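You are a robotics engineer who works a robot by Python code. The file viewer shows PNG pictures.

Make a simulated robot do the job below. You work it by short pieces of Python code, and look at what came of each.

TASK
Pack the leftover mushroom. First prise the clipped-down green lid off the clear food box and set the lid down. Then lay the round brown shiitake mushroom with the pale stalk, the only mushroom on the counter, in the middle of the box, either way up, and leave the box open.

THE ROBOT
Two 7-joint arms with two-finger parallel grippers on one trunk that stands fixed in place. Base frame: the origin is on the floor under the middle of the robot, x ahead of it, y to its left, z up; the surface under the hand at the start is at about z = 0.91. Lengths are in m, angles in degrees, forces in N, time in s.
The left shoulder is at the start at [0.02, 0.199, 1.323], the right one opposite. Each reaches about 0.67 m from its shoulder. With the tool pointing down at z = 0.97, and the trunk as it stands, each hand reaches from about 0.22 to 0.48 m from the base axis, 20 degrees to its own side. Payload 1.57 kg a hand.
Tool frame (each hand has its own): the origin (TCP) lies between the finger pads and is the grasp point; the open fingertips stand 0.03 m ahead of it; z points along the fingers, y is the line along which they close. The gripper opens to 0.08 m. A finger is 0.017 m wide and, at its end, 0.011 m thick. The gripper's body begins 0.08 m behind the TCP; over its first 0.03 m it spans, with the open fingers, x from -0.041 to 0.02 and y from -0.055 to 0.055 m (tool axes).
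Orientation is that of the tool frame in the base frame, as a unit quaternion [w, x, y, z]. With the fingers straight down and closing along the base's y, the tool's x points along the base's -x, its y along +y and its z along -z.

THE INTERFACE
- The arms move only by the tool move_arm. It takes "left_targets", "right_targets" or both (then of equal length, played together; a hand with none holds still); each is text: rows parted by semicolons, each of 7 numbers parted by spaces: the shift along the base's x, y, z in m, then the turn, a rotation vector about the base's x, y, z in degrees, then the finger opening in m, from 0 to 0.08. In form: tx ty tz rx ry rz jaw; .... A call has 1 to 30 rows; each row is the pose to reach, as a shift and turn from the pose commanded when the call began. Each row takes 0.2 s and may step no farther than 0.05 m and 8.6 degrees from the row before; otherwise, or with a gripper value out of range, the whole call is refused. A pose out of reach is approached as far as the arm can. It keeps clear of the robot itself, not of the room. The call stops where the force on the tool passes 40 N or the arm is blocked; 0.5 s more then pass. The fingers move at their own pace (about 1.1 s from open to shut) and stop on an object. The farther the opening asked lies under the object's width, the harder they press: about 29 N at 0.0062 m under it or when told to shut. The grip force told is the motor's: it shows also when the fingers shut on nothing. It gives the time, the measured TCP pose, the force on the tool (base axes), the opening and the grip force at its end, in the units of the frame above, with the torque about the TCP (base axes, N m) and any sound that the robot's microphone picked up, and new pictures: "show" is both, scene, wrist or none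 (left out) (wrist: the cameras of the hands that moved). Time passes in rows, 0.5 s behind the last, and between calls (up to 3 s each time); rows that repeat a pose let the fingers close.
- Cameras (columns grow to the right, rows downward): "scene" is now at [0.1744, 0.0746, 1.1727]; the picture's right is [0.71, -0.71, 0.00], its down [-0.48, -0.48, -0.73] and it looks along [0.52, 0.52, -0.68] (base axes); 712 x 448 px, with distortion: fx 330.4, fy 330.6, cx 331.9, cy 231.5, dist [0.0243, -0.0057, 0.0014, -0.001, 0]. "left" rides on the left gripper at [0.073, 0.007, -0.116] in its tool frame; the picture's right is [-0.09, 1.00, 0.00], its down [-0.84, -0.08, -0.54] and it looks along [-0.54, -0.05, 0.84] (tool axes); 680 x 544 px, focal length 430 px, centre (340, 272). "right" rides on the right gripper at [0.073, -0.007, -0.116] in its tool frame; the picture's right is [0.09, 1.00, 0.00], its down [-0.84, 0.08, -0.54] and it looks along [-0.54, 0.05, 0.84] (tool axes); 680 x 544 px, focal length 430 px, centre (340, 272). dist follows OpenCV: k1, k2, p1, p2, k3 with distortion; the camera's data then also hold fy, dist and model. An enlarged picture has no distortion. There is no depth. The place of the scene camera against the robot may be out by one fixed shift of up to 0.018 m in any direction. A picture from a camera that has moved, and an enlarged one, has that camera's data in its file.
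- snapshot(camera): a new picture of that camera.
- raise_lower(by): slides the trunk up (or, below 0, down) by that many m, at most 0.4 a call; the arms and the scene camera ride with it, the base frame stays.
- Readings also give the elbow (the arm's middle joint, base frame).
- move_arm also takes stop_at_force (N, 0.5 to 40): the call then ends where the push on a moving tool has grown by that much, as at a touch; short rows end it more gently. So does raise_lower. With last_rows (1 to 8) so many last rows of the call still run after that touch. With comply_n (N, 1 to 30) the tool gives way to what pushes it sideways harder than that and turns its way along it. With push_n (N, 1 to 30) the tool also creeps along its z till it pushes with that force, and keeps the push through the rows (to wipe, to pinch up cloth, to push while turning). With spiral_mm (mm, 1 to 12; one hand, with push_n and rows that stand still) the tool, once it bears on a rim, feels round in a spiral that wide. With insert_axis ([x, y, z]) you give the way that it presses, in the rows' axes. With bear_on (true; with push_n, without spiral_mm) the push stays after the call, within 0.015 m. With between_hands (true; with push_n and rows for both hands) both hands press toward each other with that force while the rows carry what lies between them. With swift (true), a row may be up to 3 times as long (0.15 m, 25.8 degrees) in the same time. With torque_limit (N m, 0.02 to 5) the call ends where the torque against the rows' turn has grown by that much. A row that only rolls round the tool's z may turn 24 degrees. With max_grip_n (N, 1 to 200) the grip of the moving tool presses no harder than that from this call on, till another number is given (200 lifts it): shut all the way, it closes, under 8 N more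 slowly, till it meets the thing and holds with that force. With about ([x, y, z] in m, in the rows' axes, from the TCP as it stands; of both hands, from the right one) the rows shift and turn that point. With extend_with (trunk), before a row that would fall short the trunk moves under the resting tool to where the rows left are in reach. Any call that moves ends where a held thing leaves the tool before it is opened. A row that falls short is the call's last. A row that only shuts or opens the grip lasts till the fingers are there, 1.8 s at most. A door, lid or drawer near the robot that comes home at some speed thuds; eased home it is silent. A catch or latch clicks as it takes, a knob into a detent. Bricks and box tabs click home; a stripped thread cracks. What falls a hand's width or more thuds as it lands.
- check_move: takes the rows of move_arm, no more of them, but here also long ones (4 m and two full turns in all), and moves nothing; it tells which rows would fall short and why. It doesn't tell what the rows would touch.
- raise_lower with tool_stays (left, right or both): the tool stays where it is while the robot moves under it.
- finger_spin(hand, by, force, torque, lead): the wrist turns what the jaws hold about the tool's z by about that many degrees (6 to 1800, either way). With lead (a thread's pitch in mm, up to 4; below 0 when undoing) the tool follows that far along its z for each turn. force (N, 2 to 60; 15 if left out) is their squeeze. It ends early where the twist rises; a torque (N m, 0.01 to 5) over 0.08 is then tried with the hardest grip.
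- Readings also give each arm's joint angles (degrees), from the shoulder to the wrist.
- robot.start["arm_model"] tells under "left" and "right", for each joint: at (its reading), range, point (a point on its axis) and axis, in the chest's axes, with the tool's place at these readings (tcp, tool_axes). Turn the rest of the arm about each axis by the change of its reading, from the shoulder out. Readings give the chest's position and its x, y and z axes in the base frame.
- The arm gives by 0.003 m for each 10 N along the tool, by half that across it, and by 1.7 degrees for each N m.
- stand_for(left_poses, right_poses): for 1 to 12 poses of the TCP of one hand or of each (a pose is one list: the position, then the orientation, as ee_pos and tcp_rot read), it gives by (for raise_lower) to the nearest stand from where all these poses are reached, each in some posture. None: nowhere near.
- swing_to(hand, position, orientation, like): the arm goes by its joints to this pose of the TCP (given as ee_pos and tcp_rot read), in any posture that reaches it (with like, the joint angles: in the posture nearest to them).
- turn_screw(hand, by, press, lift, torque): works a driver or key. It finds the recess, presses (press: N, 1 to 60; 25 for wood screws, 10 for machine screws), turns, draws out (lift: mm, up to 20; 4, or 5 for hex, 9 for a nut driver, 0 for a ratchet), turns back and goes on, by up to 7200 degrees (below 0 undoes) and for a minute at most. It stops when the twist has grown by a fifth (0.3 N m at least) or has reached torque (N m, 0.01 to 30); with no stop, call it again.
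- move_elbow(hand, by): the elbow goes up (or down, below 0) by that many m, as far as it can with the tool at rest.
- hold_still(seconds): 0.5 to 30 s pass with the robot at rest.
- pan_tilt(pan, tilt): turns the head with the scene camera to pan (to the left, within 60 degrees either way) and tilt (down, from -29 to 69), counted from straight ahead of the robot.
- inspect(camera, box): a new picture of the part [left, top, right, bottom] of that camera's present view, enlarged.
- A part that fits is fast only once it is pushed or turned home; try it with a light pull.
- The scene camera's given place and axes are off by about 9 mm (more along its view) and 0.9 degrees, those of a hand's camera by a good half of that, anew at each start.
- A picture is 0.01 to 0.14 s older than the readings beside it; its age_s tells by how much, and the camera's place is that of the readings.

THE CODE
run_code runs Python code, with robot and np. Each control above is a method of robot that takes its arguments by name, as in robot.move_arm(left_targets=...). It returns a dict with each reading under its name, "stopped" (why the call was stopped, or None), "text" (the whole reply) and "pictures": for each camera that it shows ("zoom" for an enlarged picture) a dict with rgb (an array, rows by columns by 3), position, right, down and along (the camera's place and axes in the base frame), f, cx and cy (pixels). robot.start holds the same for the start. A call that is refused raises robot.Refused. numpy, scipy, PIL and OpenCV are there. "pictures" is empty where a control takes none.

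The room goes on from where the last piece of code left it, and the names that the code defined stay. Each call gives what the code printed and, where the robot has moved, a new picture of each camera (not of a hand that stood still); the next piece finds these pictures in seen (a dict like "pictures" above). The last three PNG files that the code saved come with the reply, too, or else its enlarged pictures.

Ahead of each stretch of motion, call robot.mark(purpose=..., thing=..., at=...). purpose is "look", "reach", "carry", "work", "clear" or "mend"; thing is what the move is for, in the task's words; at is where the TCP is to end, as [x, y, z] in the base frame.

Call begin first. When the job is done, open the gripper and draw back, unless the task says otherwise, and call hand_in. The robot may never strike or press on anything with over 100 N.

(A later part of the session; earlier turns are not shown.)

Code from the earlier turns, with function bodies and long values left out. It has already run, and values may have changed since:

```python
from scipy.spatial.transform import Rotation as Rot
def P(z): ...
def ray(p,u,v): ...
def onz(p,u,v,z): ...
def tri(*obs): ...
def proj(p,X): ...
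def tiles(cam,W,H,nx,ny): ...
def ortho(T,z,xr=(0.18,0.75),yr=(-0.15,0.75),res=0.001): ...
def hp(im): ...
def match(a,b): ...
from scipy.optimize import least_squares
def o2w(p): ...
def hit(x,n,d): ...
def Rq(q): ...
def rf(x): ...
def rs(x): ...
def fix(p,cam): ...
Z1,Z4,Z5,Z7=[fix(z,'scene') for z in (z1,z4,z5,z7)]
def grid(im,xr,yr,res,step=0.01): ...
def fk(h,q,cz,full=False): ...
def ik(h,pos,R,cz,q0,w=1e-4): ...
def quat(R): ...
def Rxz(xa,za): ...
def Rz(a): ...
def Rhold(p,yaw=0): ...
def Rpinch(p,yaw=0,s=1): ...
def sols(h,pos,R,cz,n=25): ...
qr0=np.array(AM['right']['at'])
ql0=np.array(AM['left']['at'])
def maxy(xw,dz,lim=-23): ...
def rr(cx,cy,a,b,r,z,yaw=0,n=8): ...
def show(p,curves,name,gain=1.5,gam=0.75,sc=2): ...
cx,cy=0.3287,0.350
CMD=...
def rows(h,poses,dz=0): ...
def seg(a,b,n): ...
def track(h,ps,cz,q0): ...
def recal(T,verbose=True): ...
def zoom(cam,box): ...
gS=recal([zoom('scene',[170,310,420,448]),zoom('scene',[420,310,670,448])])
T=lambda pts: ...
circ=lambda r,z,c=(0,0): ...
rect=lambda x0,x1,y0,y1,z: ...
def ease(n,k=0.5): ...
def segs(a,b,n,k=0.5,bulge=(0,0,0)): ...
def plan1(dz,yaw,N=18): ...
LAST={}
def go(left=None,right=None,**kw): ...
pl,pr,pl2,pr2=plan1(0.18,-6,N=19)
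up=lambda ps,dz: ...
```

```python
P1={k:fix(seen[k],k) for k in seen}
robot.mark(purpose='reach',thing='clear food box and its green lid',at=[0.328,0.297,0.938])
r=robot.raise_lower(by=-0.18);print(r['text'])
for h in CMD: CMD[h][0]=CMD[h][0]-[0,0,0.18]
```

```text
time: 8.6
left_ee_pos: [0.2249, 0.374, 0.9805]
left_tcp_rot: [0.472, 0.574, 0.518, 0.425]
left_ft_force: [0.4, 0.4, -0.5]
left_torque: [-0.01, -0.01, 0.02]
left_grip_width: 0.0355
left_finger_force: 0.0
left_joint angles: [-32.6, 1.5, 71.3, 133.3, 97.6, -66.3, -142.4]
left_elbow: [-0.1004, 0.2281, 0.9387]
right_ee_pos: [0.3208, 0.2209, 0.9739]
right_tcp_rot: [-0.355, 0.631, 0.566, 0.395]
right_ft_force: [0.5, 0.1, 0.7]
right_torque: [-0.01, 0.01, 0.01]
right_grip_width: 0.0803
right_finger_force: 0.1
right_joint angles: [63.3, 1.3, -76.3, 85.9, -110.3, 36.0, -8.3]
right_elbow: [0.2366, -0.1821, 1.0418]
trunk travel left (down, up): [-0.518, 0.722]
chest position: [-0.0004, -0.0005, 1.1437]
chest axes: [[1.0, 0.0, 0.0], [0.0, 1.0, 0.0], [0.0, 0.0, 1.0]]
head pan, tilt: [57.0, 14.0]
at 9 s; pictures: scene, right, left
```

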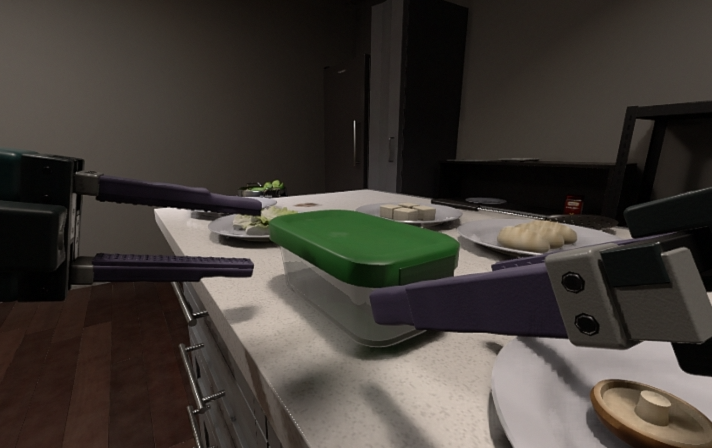

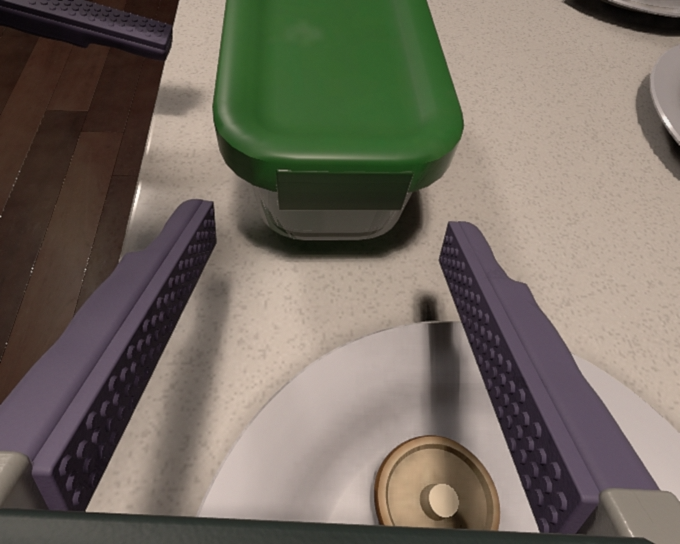

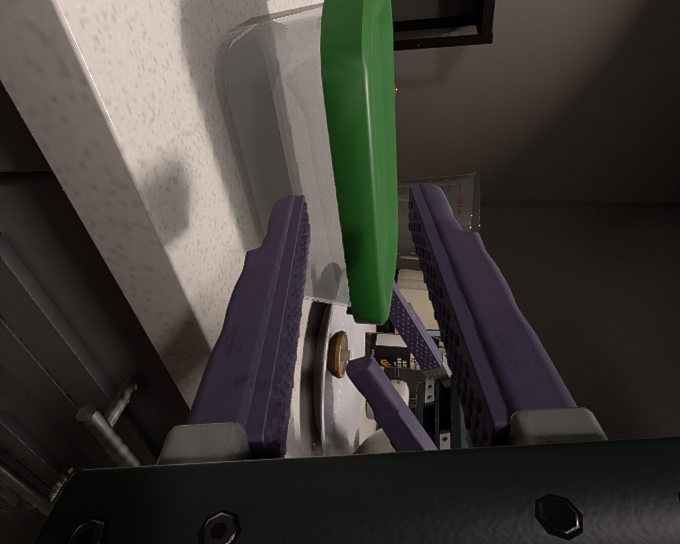

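```python
P2={k:fix(seen[k],k) for k in seen}
A1=zoom('right',[190,80,490,280]);A2=zoom('left',[200,0,440,380])
t=[tri((A1,u,v),(Z4,a,b)) for (u,v),(a,b) in []]
cur=[rr(cx,cy,0.0345,0.0705,0.018,0.9135),rr(cx,cy,0.0485,0.0835,0.028,0.9635),rr(cx,cy,0.0465,0.0815,0.027,0.981),rr(cx,cy,0.038,0.074,0.02,0.955),
     np.array([[0.3039,0.2655,0.9543],[0.3531,0.2655,0.9543],[0.3531,0.2655,0.975],[0.3039,0.2655,0.975],[0.3039,0.2655,0.9543]])]
show(A1,cur,'a.png',sc=2);show(A2,cur,'b.png',sc=2)
A3=zoom('left',[280,260,400,400]);show(A3,[np.array(circ(.096,0.928,(0.367,0.131)))],'c.png',sc=2)
```

```text
at 9 s; pictures: a.png, b.png, c.png
```

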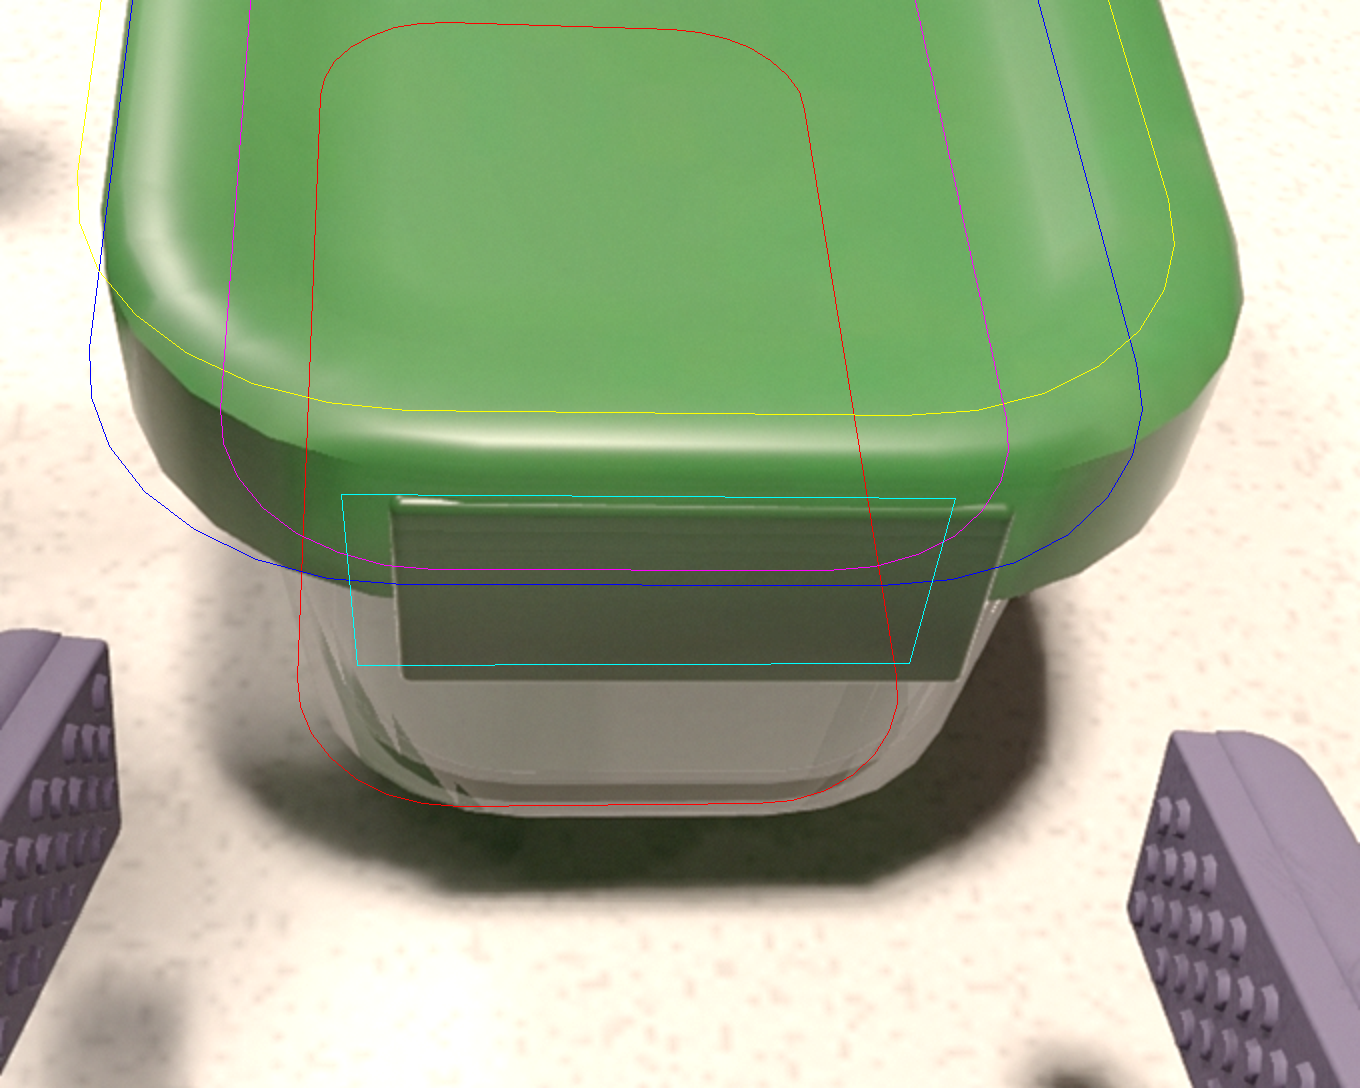

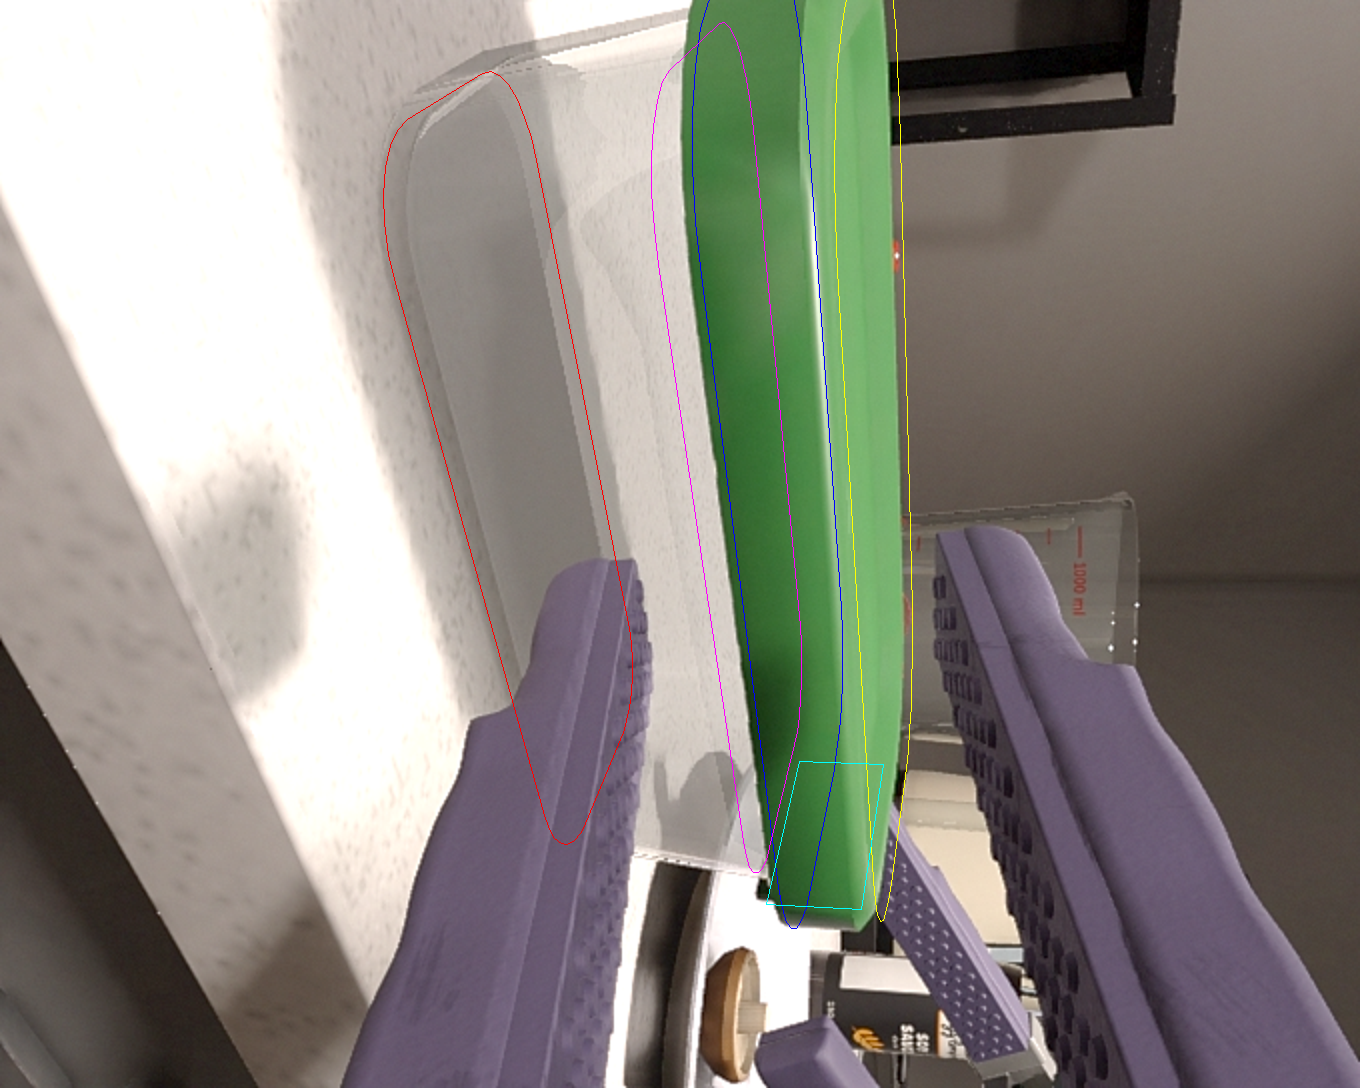

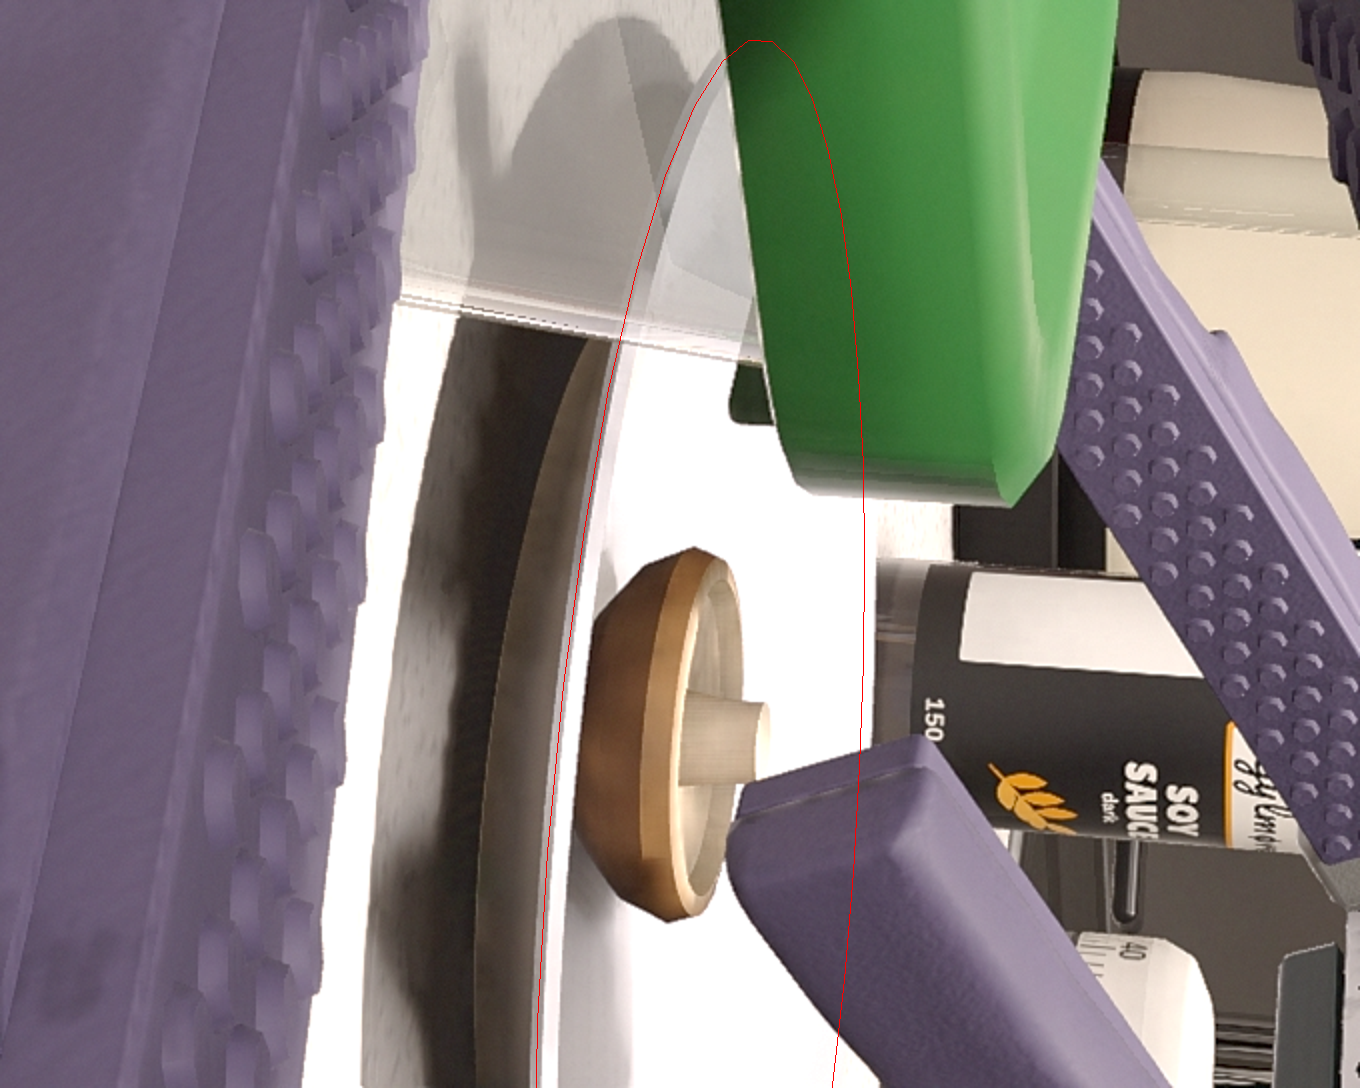

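```python
def locate(h,boxes,r=None):
    r=r or LAST['r']
    T=[zoom(h,b) for b in boxes];g=recal(T)
    p=T[0];q=g(p)
    A=np.array([p['right'],p['down'],p['along']]);B=np.array([q['right'],q['down'],q['along']])
    tip=np.array(r[h+'_ee_pos'])+Rq(r[h+'_tcp_rot']).apply([0,0,.03])
    tm=B.T@(A@(tip-p['position']))+q['position']
    print(h,'tip read',tip.round(4),'in map',tm.round(4),'map-read mm',((tm-tip)*1000).round(1))
    return g,tm-tip
LAST['r']=r
gR,dR=locate('right',[[200,200,480,420],[420,0,680,260],[130,0,330,200]])
gL,dL=locate('left',[[20,0,260,200],[100,150,300,330]])
recal([P1['right']]);
recal([P1['left']]);
```

```text
recal 4055 [-4.4  2.5 -0.6] [-0.13 -0.17 -0.01] 0.12
right tip read [0.3237 0.2477 0.9608] in map [0.3196 0.2499 0.96  ] map-read mm [-4.   2.2 -0.8]
recal 221 [ 0.9 -1.5  1.4] [-0.12  0.05 -0.03] 0.12
left tip read [0.2542 0.371  0.9747] in map [0.255  0.3693 0.9762] map-read mm [ 0.8 -1.6  1.5]
recal 1196 [-4.3  0.7 -1.5] [-0.13 -0.06 -0.01] 0.21
recal 674 [ 0.3 -1.9 -0.5] [-0.22  0.04  0.09] 0.18
at 9 s; pictures: 110_zoom.png, 111_zoom.png, 112_zoom.png
```

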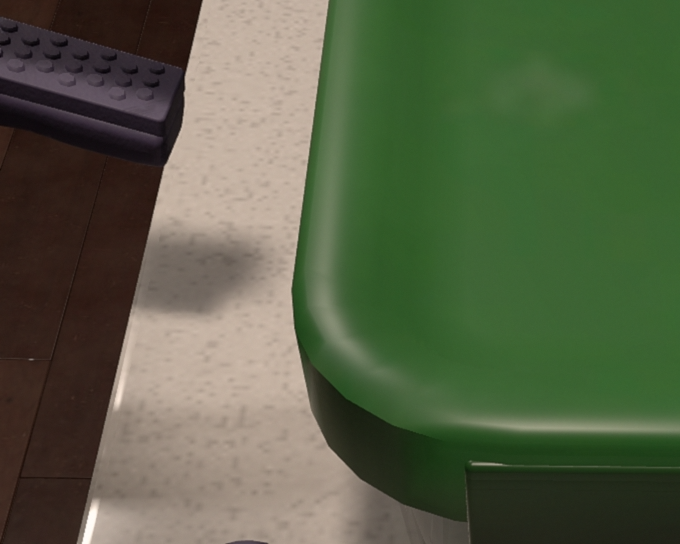

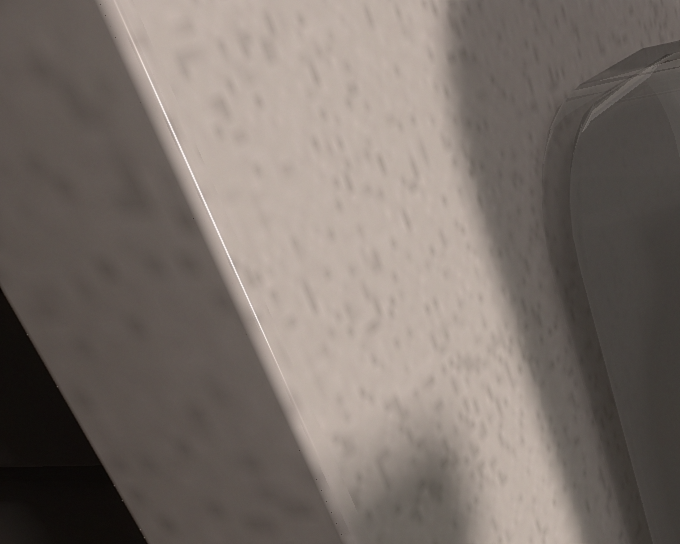

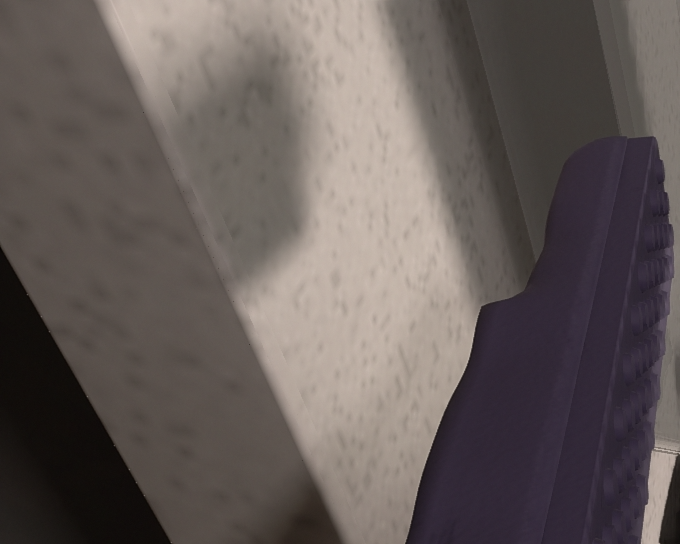

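```python
Rr=CMD['right'][1]
g=np.array([0.328,0.298,0.9378])-dR
mid=np.array([0.3262,0.250,0.9608])-dR
ps=seg(CMD['right'],(mid,Rr,.08),4)+seg((mid,Rr,.08),(g,Rr,.08),7)
c=robot.check_move(right_targets=rows('right',ps));print(c['text'])
if 'every row' in c['text']:
    robot.mark(purpose='reach',thing='clear food box',at=g.tolist())
    r=go(right=ps,stop_at_force=7)
```

```text
every row is in reach
time: 12.3
left_ee_pos: [0.225, 0.374, 0.98]
left_tcp_rot: [0.472, 0.573, 0.518, 0.424]
left_ft_force: [0.7, 0.3, 0.7]
left_torque: [0.02, 0.02, -0.03]
left_grip_width: 0.0355
left_finger_force: 0.0
left_joint angles: [-32.6, 1.4, 71.3, 133.3, 97.6, -66.3, -142.5]
left_elbow: [-0.1004, 0.2281, 0.9387]
right_ee_pos: [0.3319, 0.2929, 0.9386]
right_tcp_rot: [-0.356, 0.631, 0.567, 0.393]
right_ft_force: [-0.1, 0.3, -0.7]
right_torque: [0.01, 0.0, 0.0]
right_grip_width: 0.0803
right_finger_force: 0.0
right_joint angles: [60.8, -20.5, -75.8, 51.4, -97.6, 30.6, -32.2]
right_elbow: [0.2101, -0.0908, 1.0415]
right joints allow a turn about the tool's z of: [30.0, -140.0]
trunk travel left (down, up): [-0.518, 0.722]
chest position: [-0.0004, -0.0005, 1.1437]
chest axes: [[1.0, 0.0, 0.0], [0.0, 1.0, 0.0], [0.0, 0.0, 1.0]]
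head pan, tilt: [57.0, 14.0]
stopped None
left cmd [0.2262 0.3742 0.98  ] rot err [-0.16  0.22  0.08]
right cmd [0.332  0.2958 0.9386] rot err [0.04 0.2  0.01]
at 12 s; pictures: scene, right
```

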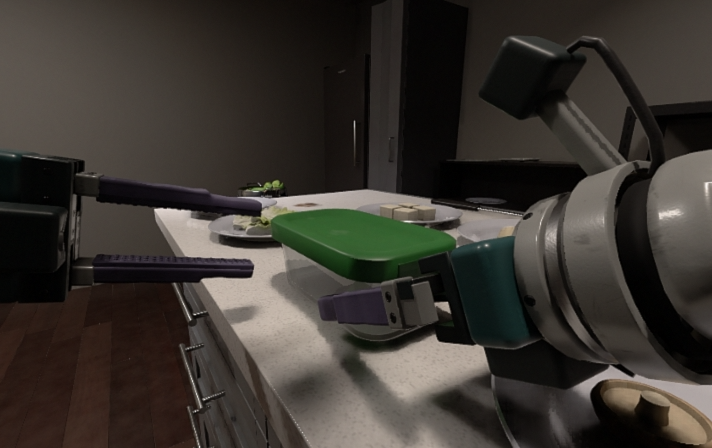

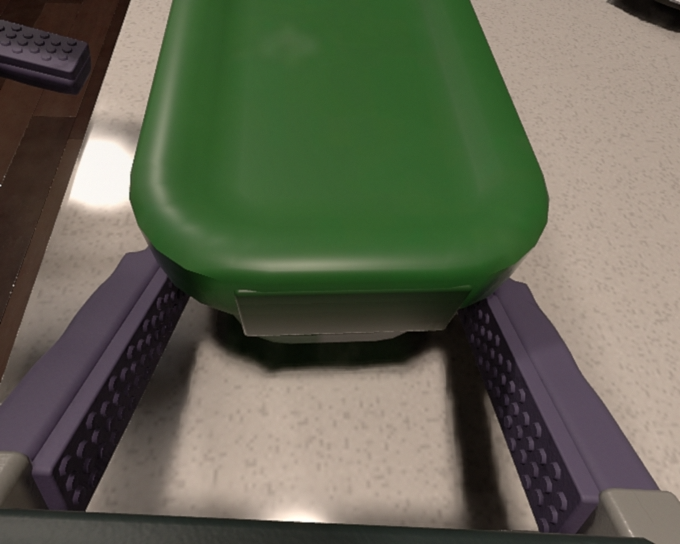

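```python
A1=gR(zoom('right',[110,100,570,400]));A2=gL(zoom('left',[200,0,440,380]));A3=gS(zoom('scene',[260,190,480,360]))
def boxcur(cx,cy,yaw,dz=0):
    tab=Rz(yaw).apply(np.array([[-.0246,-.0845,0.9543],[.0246,-.0845,0.9543],[.0246,-.0845,0.975],[-.0246,-.0845,0.975],[-.0246,-.0845,0.9543]]))+[cx,cy,dz]
    return [rr(cx,cy,0.0345,0.0705,0.018,0.9135+dz,yaw),rr(cx,cy,0.0485,0.0835,0.028,0.9635+dz,yaw),rr(cx,cy,0.0465,0.0815,0.027,0.980+dz,yaw),tab]
cur=boxcur(cx,cy,0)
show(A1,cur,'a.png',gain=1.2,sc=2);show(A2,cur,'b.png',gain=1.2,sc=2);show(A3,cur,'c.png',gain=1.2,sc=2)
```

```text
at 12 s; pictures: a.png, b.png, c.png
```

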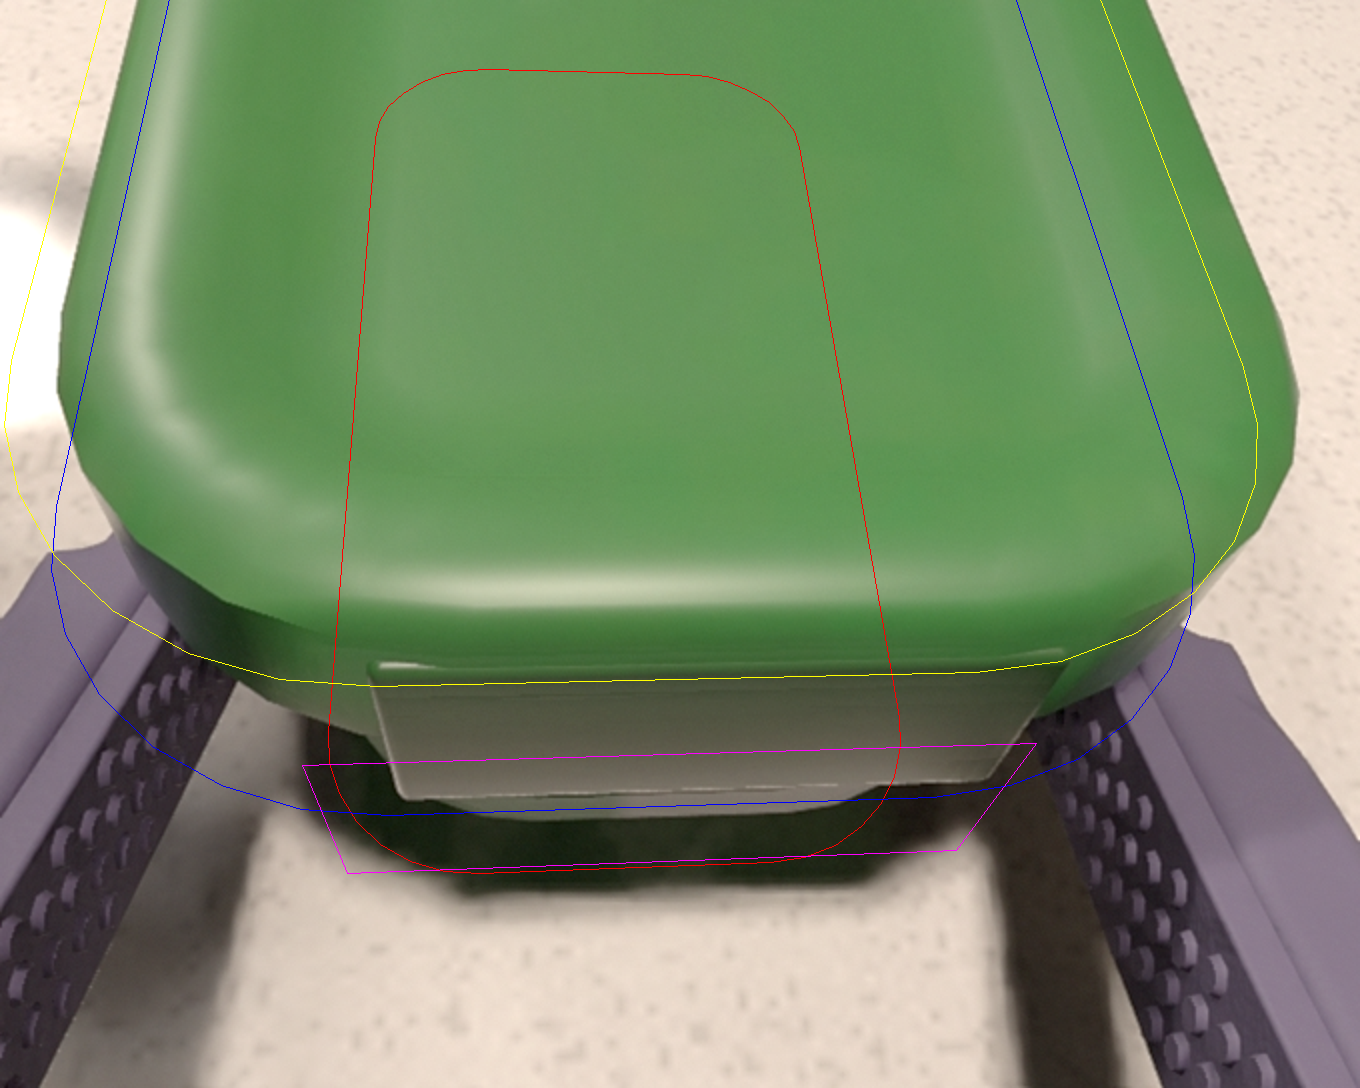

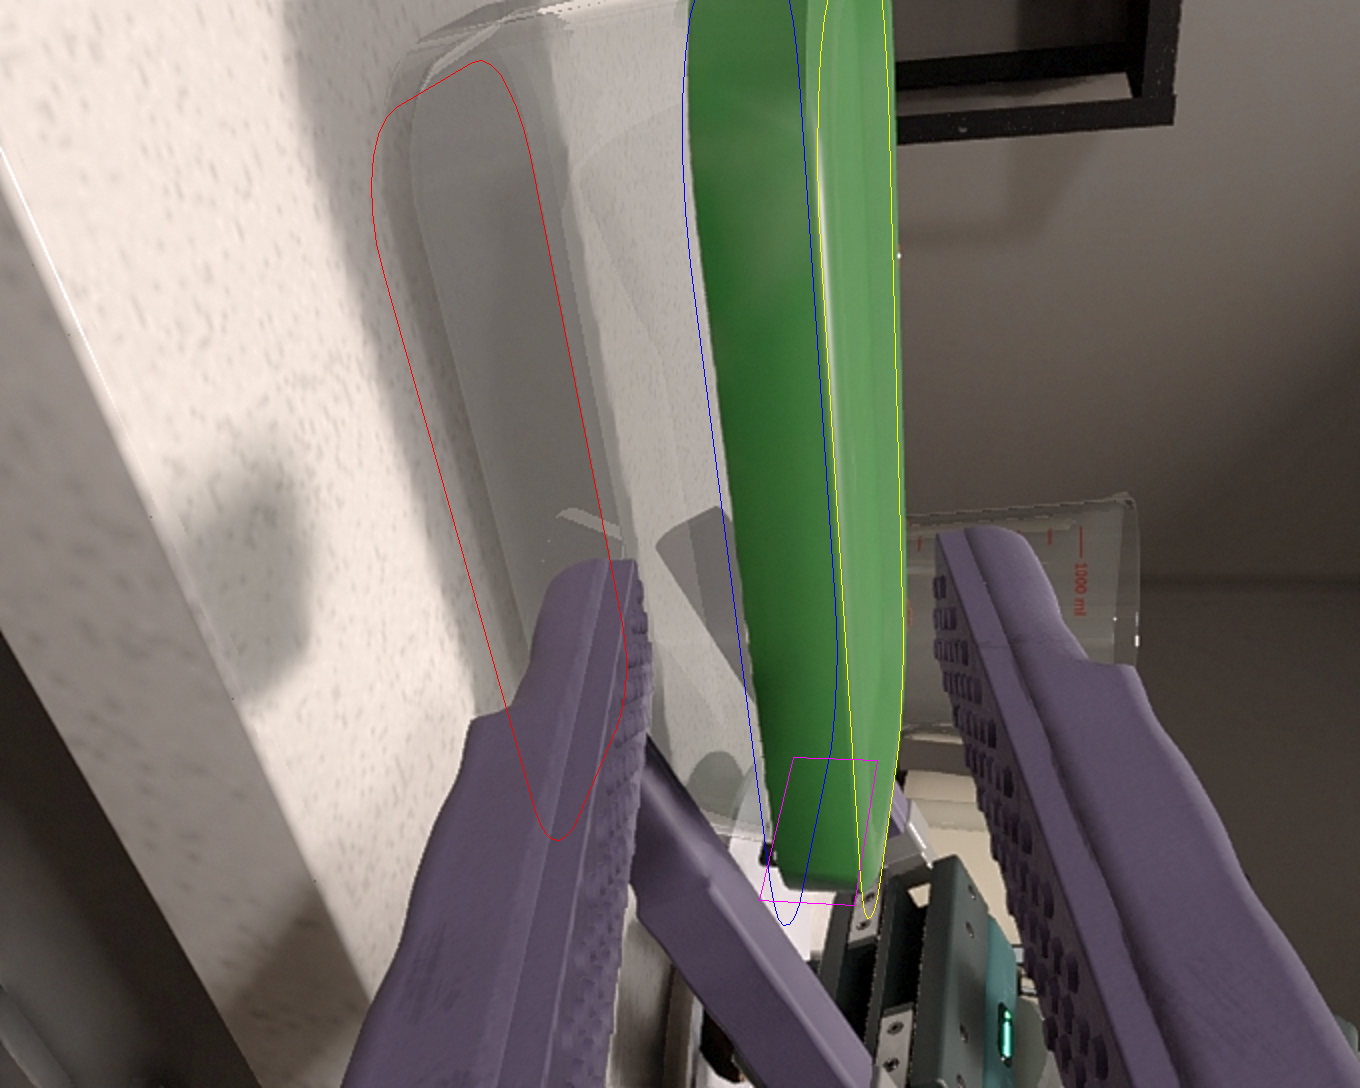

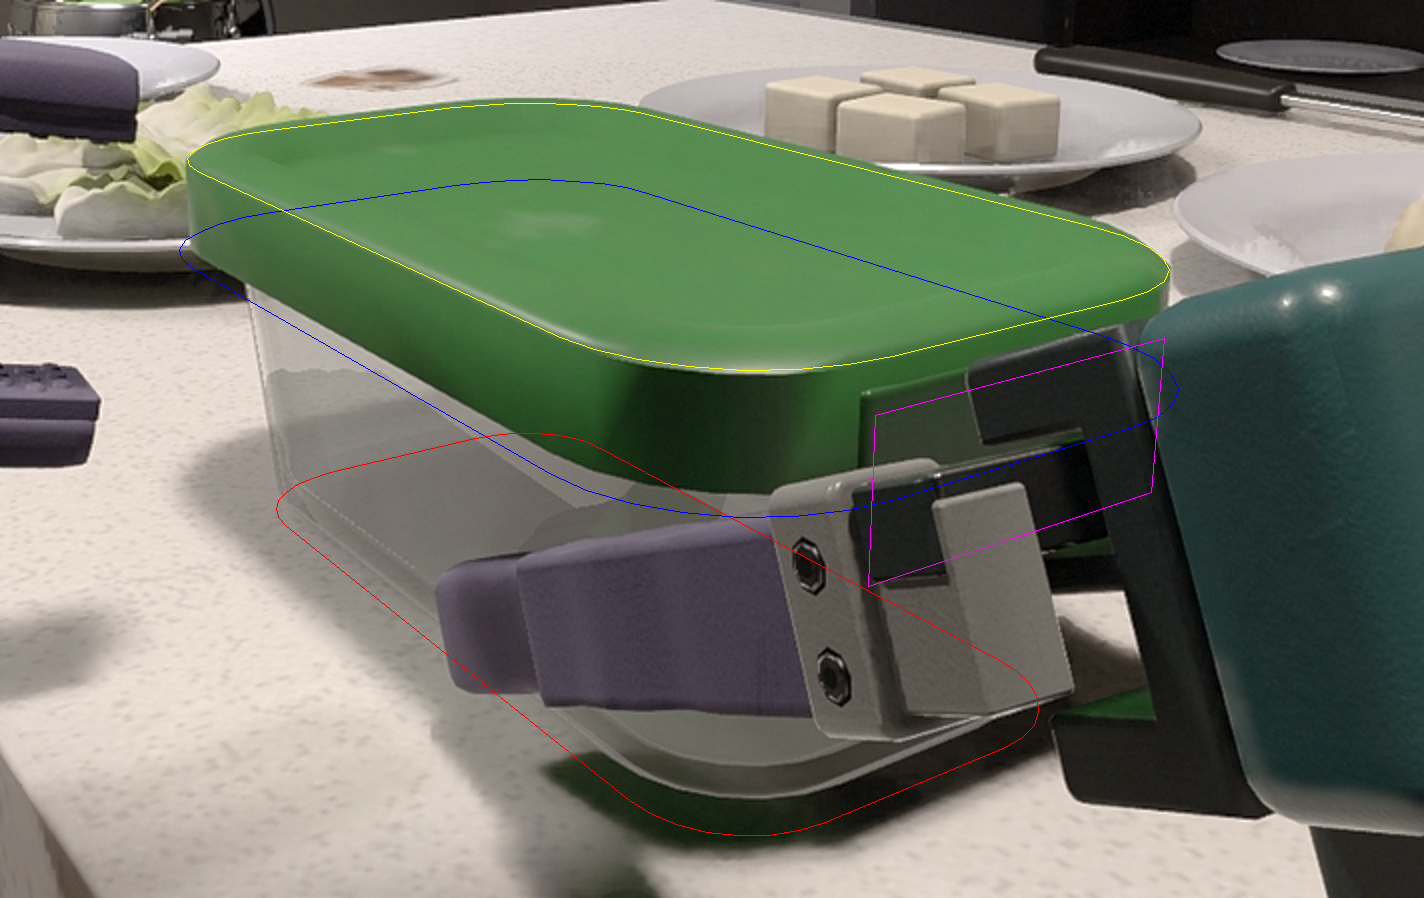

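```python
robot.mark(purpose='work',thing='clear food box',at=CMD['right'][0].tolist())
r=go(right=[(CMD['right'][0],Rr,0.05)])
```

```text
time: 13.1
left_ee_pos: [0.2251, 0.374, 0.98]
left_tcp_rot: [0.472, 0.573, 0.518, 0.424]
left_ft_force: [-0.4, -1.1, -1.0]
left_mean force: [-0.1, 0.02, -0.08]
left_torque: [-0.02, 0.0, 0.04]
left_grip_width: 0.0355
left_finger_force: 0.0
left_joint angles: [-32.6, 1.4, 71.3, 133.3, 97.6, -66.3, -142.5]
left_elbow: [-0.1004, 0.2281, 0.9387]
right_ee_pos: [0.3321, 0.2929, 0.9387]
right_tcp_rot: [-0.356, 0.631, 0.567, 0.393]
right_ft_force: [0.7, 0.3, 0.6]
right_mean force: [0.02, -0.23, -0.11]
right_torque: [0.02, 0.0, -0.01]
right_grip_width: 0.0779
right_finger_force: 28.9
right_joint angles: [60.8, -20.5, -75.9, 51.4, -97.6, 30.6, -32.1]
right_elbow: [0.2086, -0.0891, 1.0445]
right joints allow a turn about the tool's z of: [30.0, -140.0]
trunk travel left (down, up): [-0.518, 0.722]
chest position: [-0.0004, -0.0005, 1.1437]
chest axes: [[1.0, 0.0, 0.0], [0.0, 1.0, 0.0], [0.0, 0.0, 1.0]]
head pan, tilt: [57.0, 14.0]
stopped None
left cmd [0.2262 0.3742 0.98  ] rot err [-0.16  0.22  0.08]
right cmd [0.332  0.2958 0.9386] rot err [0.04 0.2  0.01]
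at 13 s; pictures: scene
```

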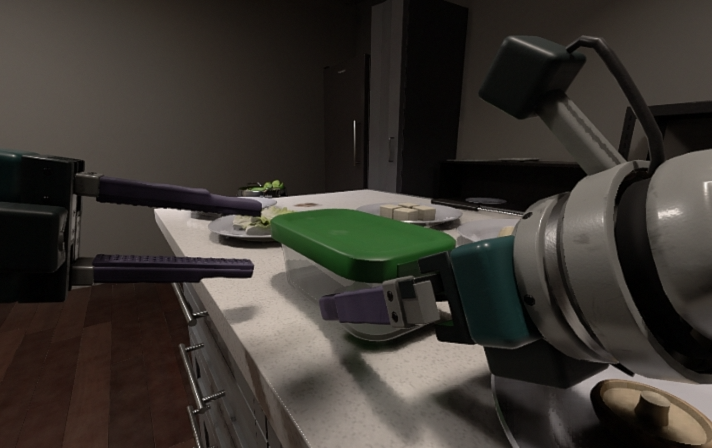

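```python
gR,dR=locate('right',[[170,360,510,520],[470,0,680,260],[40,60,170,260]])
A1=gR(zoom('right',[110,100,570,400]));A2=gL(zoom('left',[200,0,440,380]));A3=gS(zoom('scene',[260,190,480,360]))
uv=np.array([[401,799],[988,780],[1066,656],[368,668]])/2-.5
s=least_squares(lambda v:(proj(A1,boxcur(*v)[3][:4])-uv).ravel(),[cx,cy,0,0],x_scale=[.001,.001,1,.001]);print(s.x,s.fun.round(1))
BX=s.x.copy()
cur=boxcur(*BX)
show(A1,cur,'a.png',gain=1.2,sc=2);show(A2,cur,'b.png',gain=1.2,sc=2);show(A3,cur,'c.png',gain=1.2,sc=2)
```

```text
recal 2007 [-3.9  1.8 -0.4] [-0.09 -0.09  0.04] 0.12
right tip read [0.3349 0.3197 0.9256] in map [0.3311 0.3213 0.9251] map-read mm [-3.8  1.6 -0.5]
[ 0.33321783  0.35585471 -0.17811453  0.00051213] [-0.4 -2.8 -0.9 -2.   1.4  1.5 -0.3  2.5]
at 13 s; pictures: a.png, b.png, c.png
```

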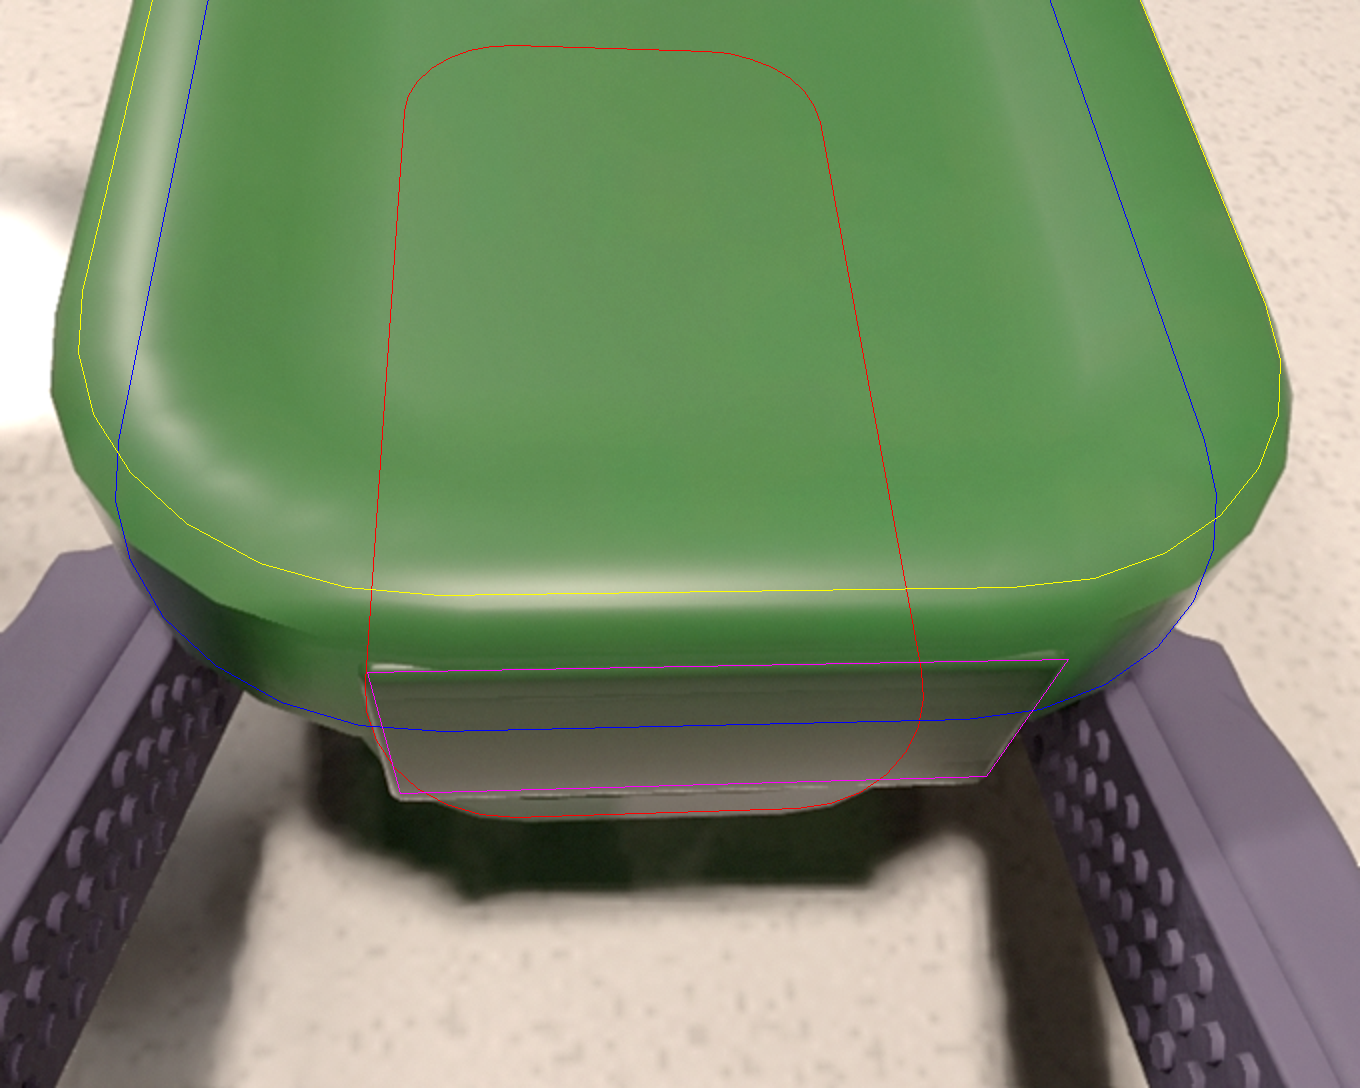

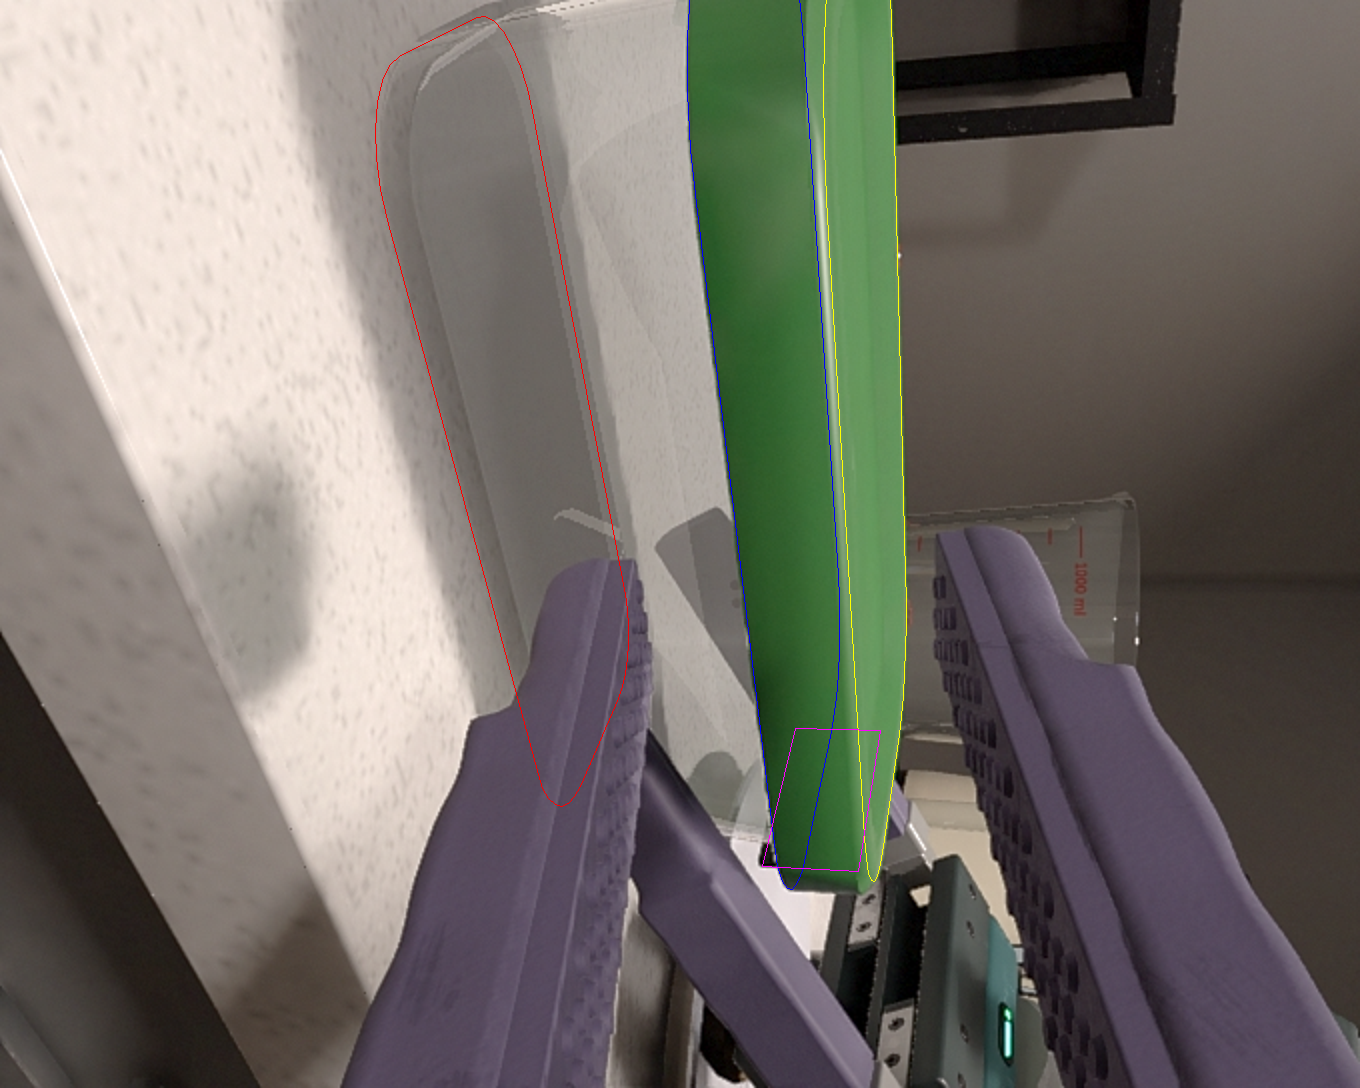

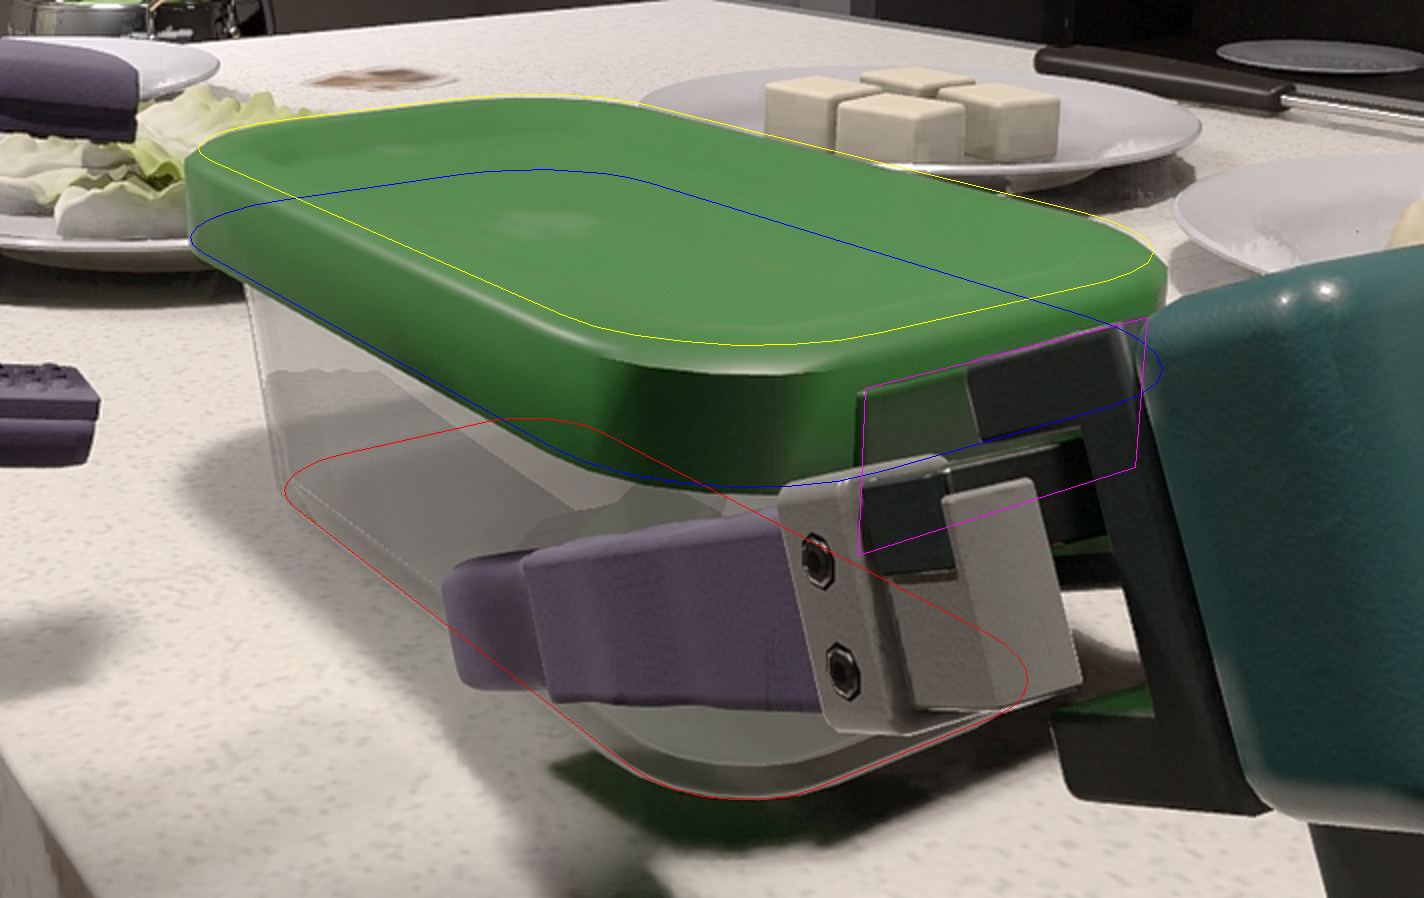

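```python
Rl=Rpinch(6,-5,1)
offL=dL+np.array([-0.0011,-0.0002,0])
tip=np.array([0.2922,0.357,0.9718])
g=tip-offL-Rl.apply([0,0,.03])
ps=seg(CMD['left'],(g-[0.012,0,0],Rl,0.031),4)+seg((g-[0.012,0,0],Rl,0.031),(g,Rl,0.031),4)
def about(pose,c,rv,shift=(0,0,0)):
    R=Rot.from_rotvec(rv,degrees=True);return (np.array(c)+R.apply(pose[0]-np.array(c))+shift,R*pose[1],pose[2])
ex=[about(ps[-1],[0.378,0.357,0.97],[0,a,0]) for a in (3,6,9,12)];ex+=[(ex[-1][0]+np.array([0.005,0.005,.012])*k,ex[-1][1],.03) for k in (1,2)]
print(robot.check_move(left_targets=rows('left',ps+ex))['text'])
c=robot.check_move(left_targets=rows('left',ps));print(c['text'])
if 'every row' in c['text']:
    robot.mark(purpose='reach',thing='green lid',at=g.tolist())
    r=go(left=ps,stop_at_force=4)
```

```text
every row is in reach
every row is in reach
time: 15.4
left_ee_pos: [0.2602, 0.3619, 0.9733]
left_tcp_rot: [0.493, 0.549, 0.503, 0.451]
left_ft_force: [0.4, 0.5, 0.1]
left_torque: [0.01, 0.01, 0.0]
left_grip_width: 0.0327
left_finger_force: 0.1
left_joint angles: [-26.1, -2.1, 63.0, 132.0, 91.6, -61.6, -146.6]
left_elbow: [-0.075, 0.2131, 0.9213]
right_ee_pos: [0.332, 0.2929, 0.9387]
right_tcp_rot: [-0.356, 0.631, 0.567, 0.393]
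right_ft_force: [-0.4, 0.1, -0.1]
right_torque: [0.0, 0.02, 0.01]
right_grip_width: 0.0779
right_finger_force: 29.1
right_joint angles: [60.8, -20.5, -75.9, 51.5, -97.6, 30.6, -32.1]
right_elbow: [0.2139, -0.0923, 1.0429]
left joints allow a turn about the tool's z of: [20.0, -320.0]
trunk travel left (down, up): [-0.518, 0.722]
chest position: [-0.0003, -0.0005, 1.1437]
chest axes: [[1.0, 0.0, 0.0001], [0.0, 1.0, 0.0], [-0.0001, 0.0, 1.0]]
head pan, tilt: [57.0, 14.0]
stopped None
left cmd [0.2627 0.3614 0.9734] rot err [-0.03  0.2  -0.05]
right cmd [0.332  0.2958 0.9386] rot err [0.04 0.2  0.01]
at 15 s; pictures: scene, left
```

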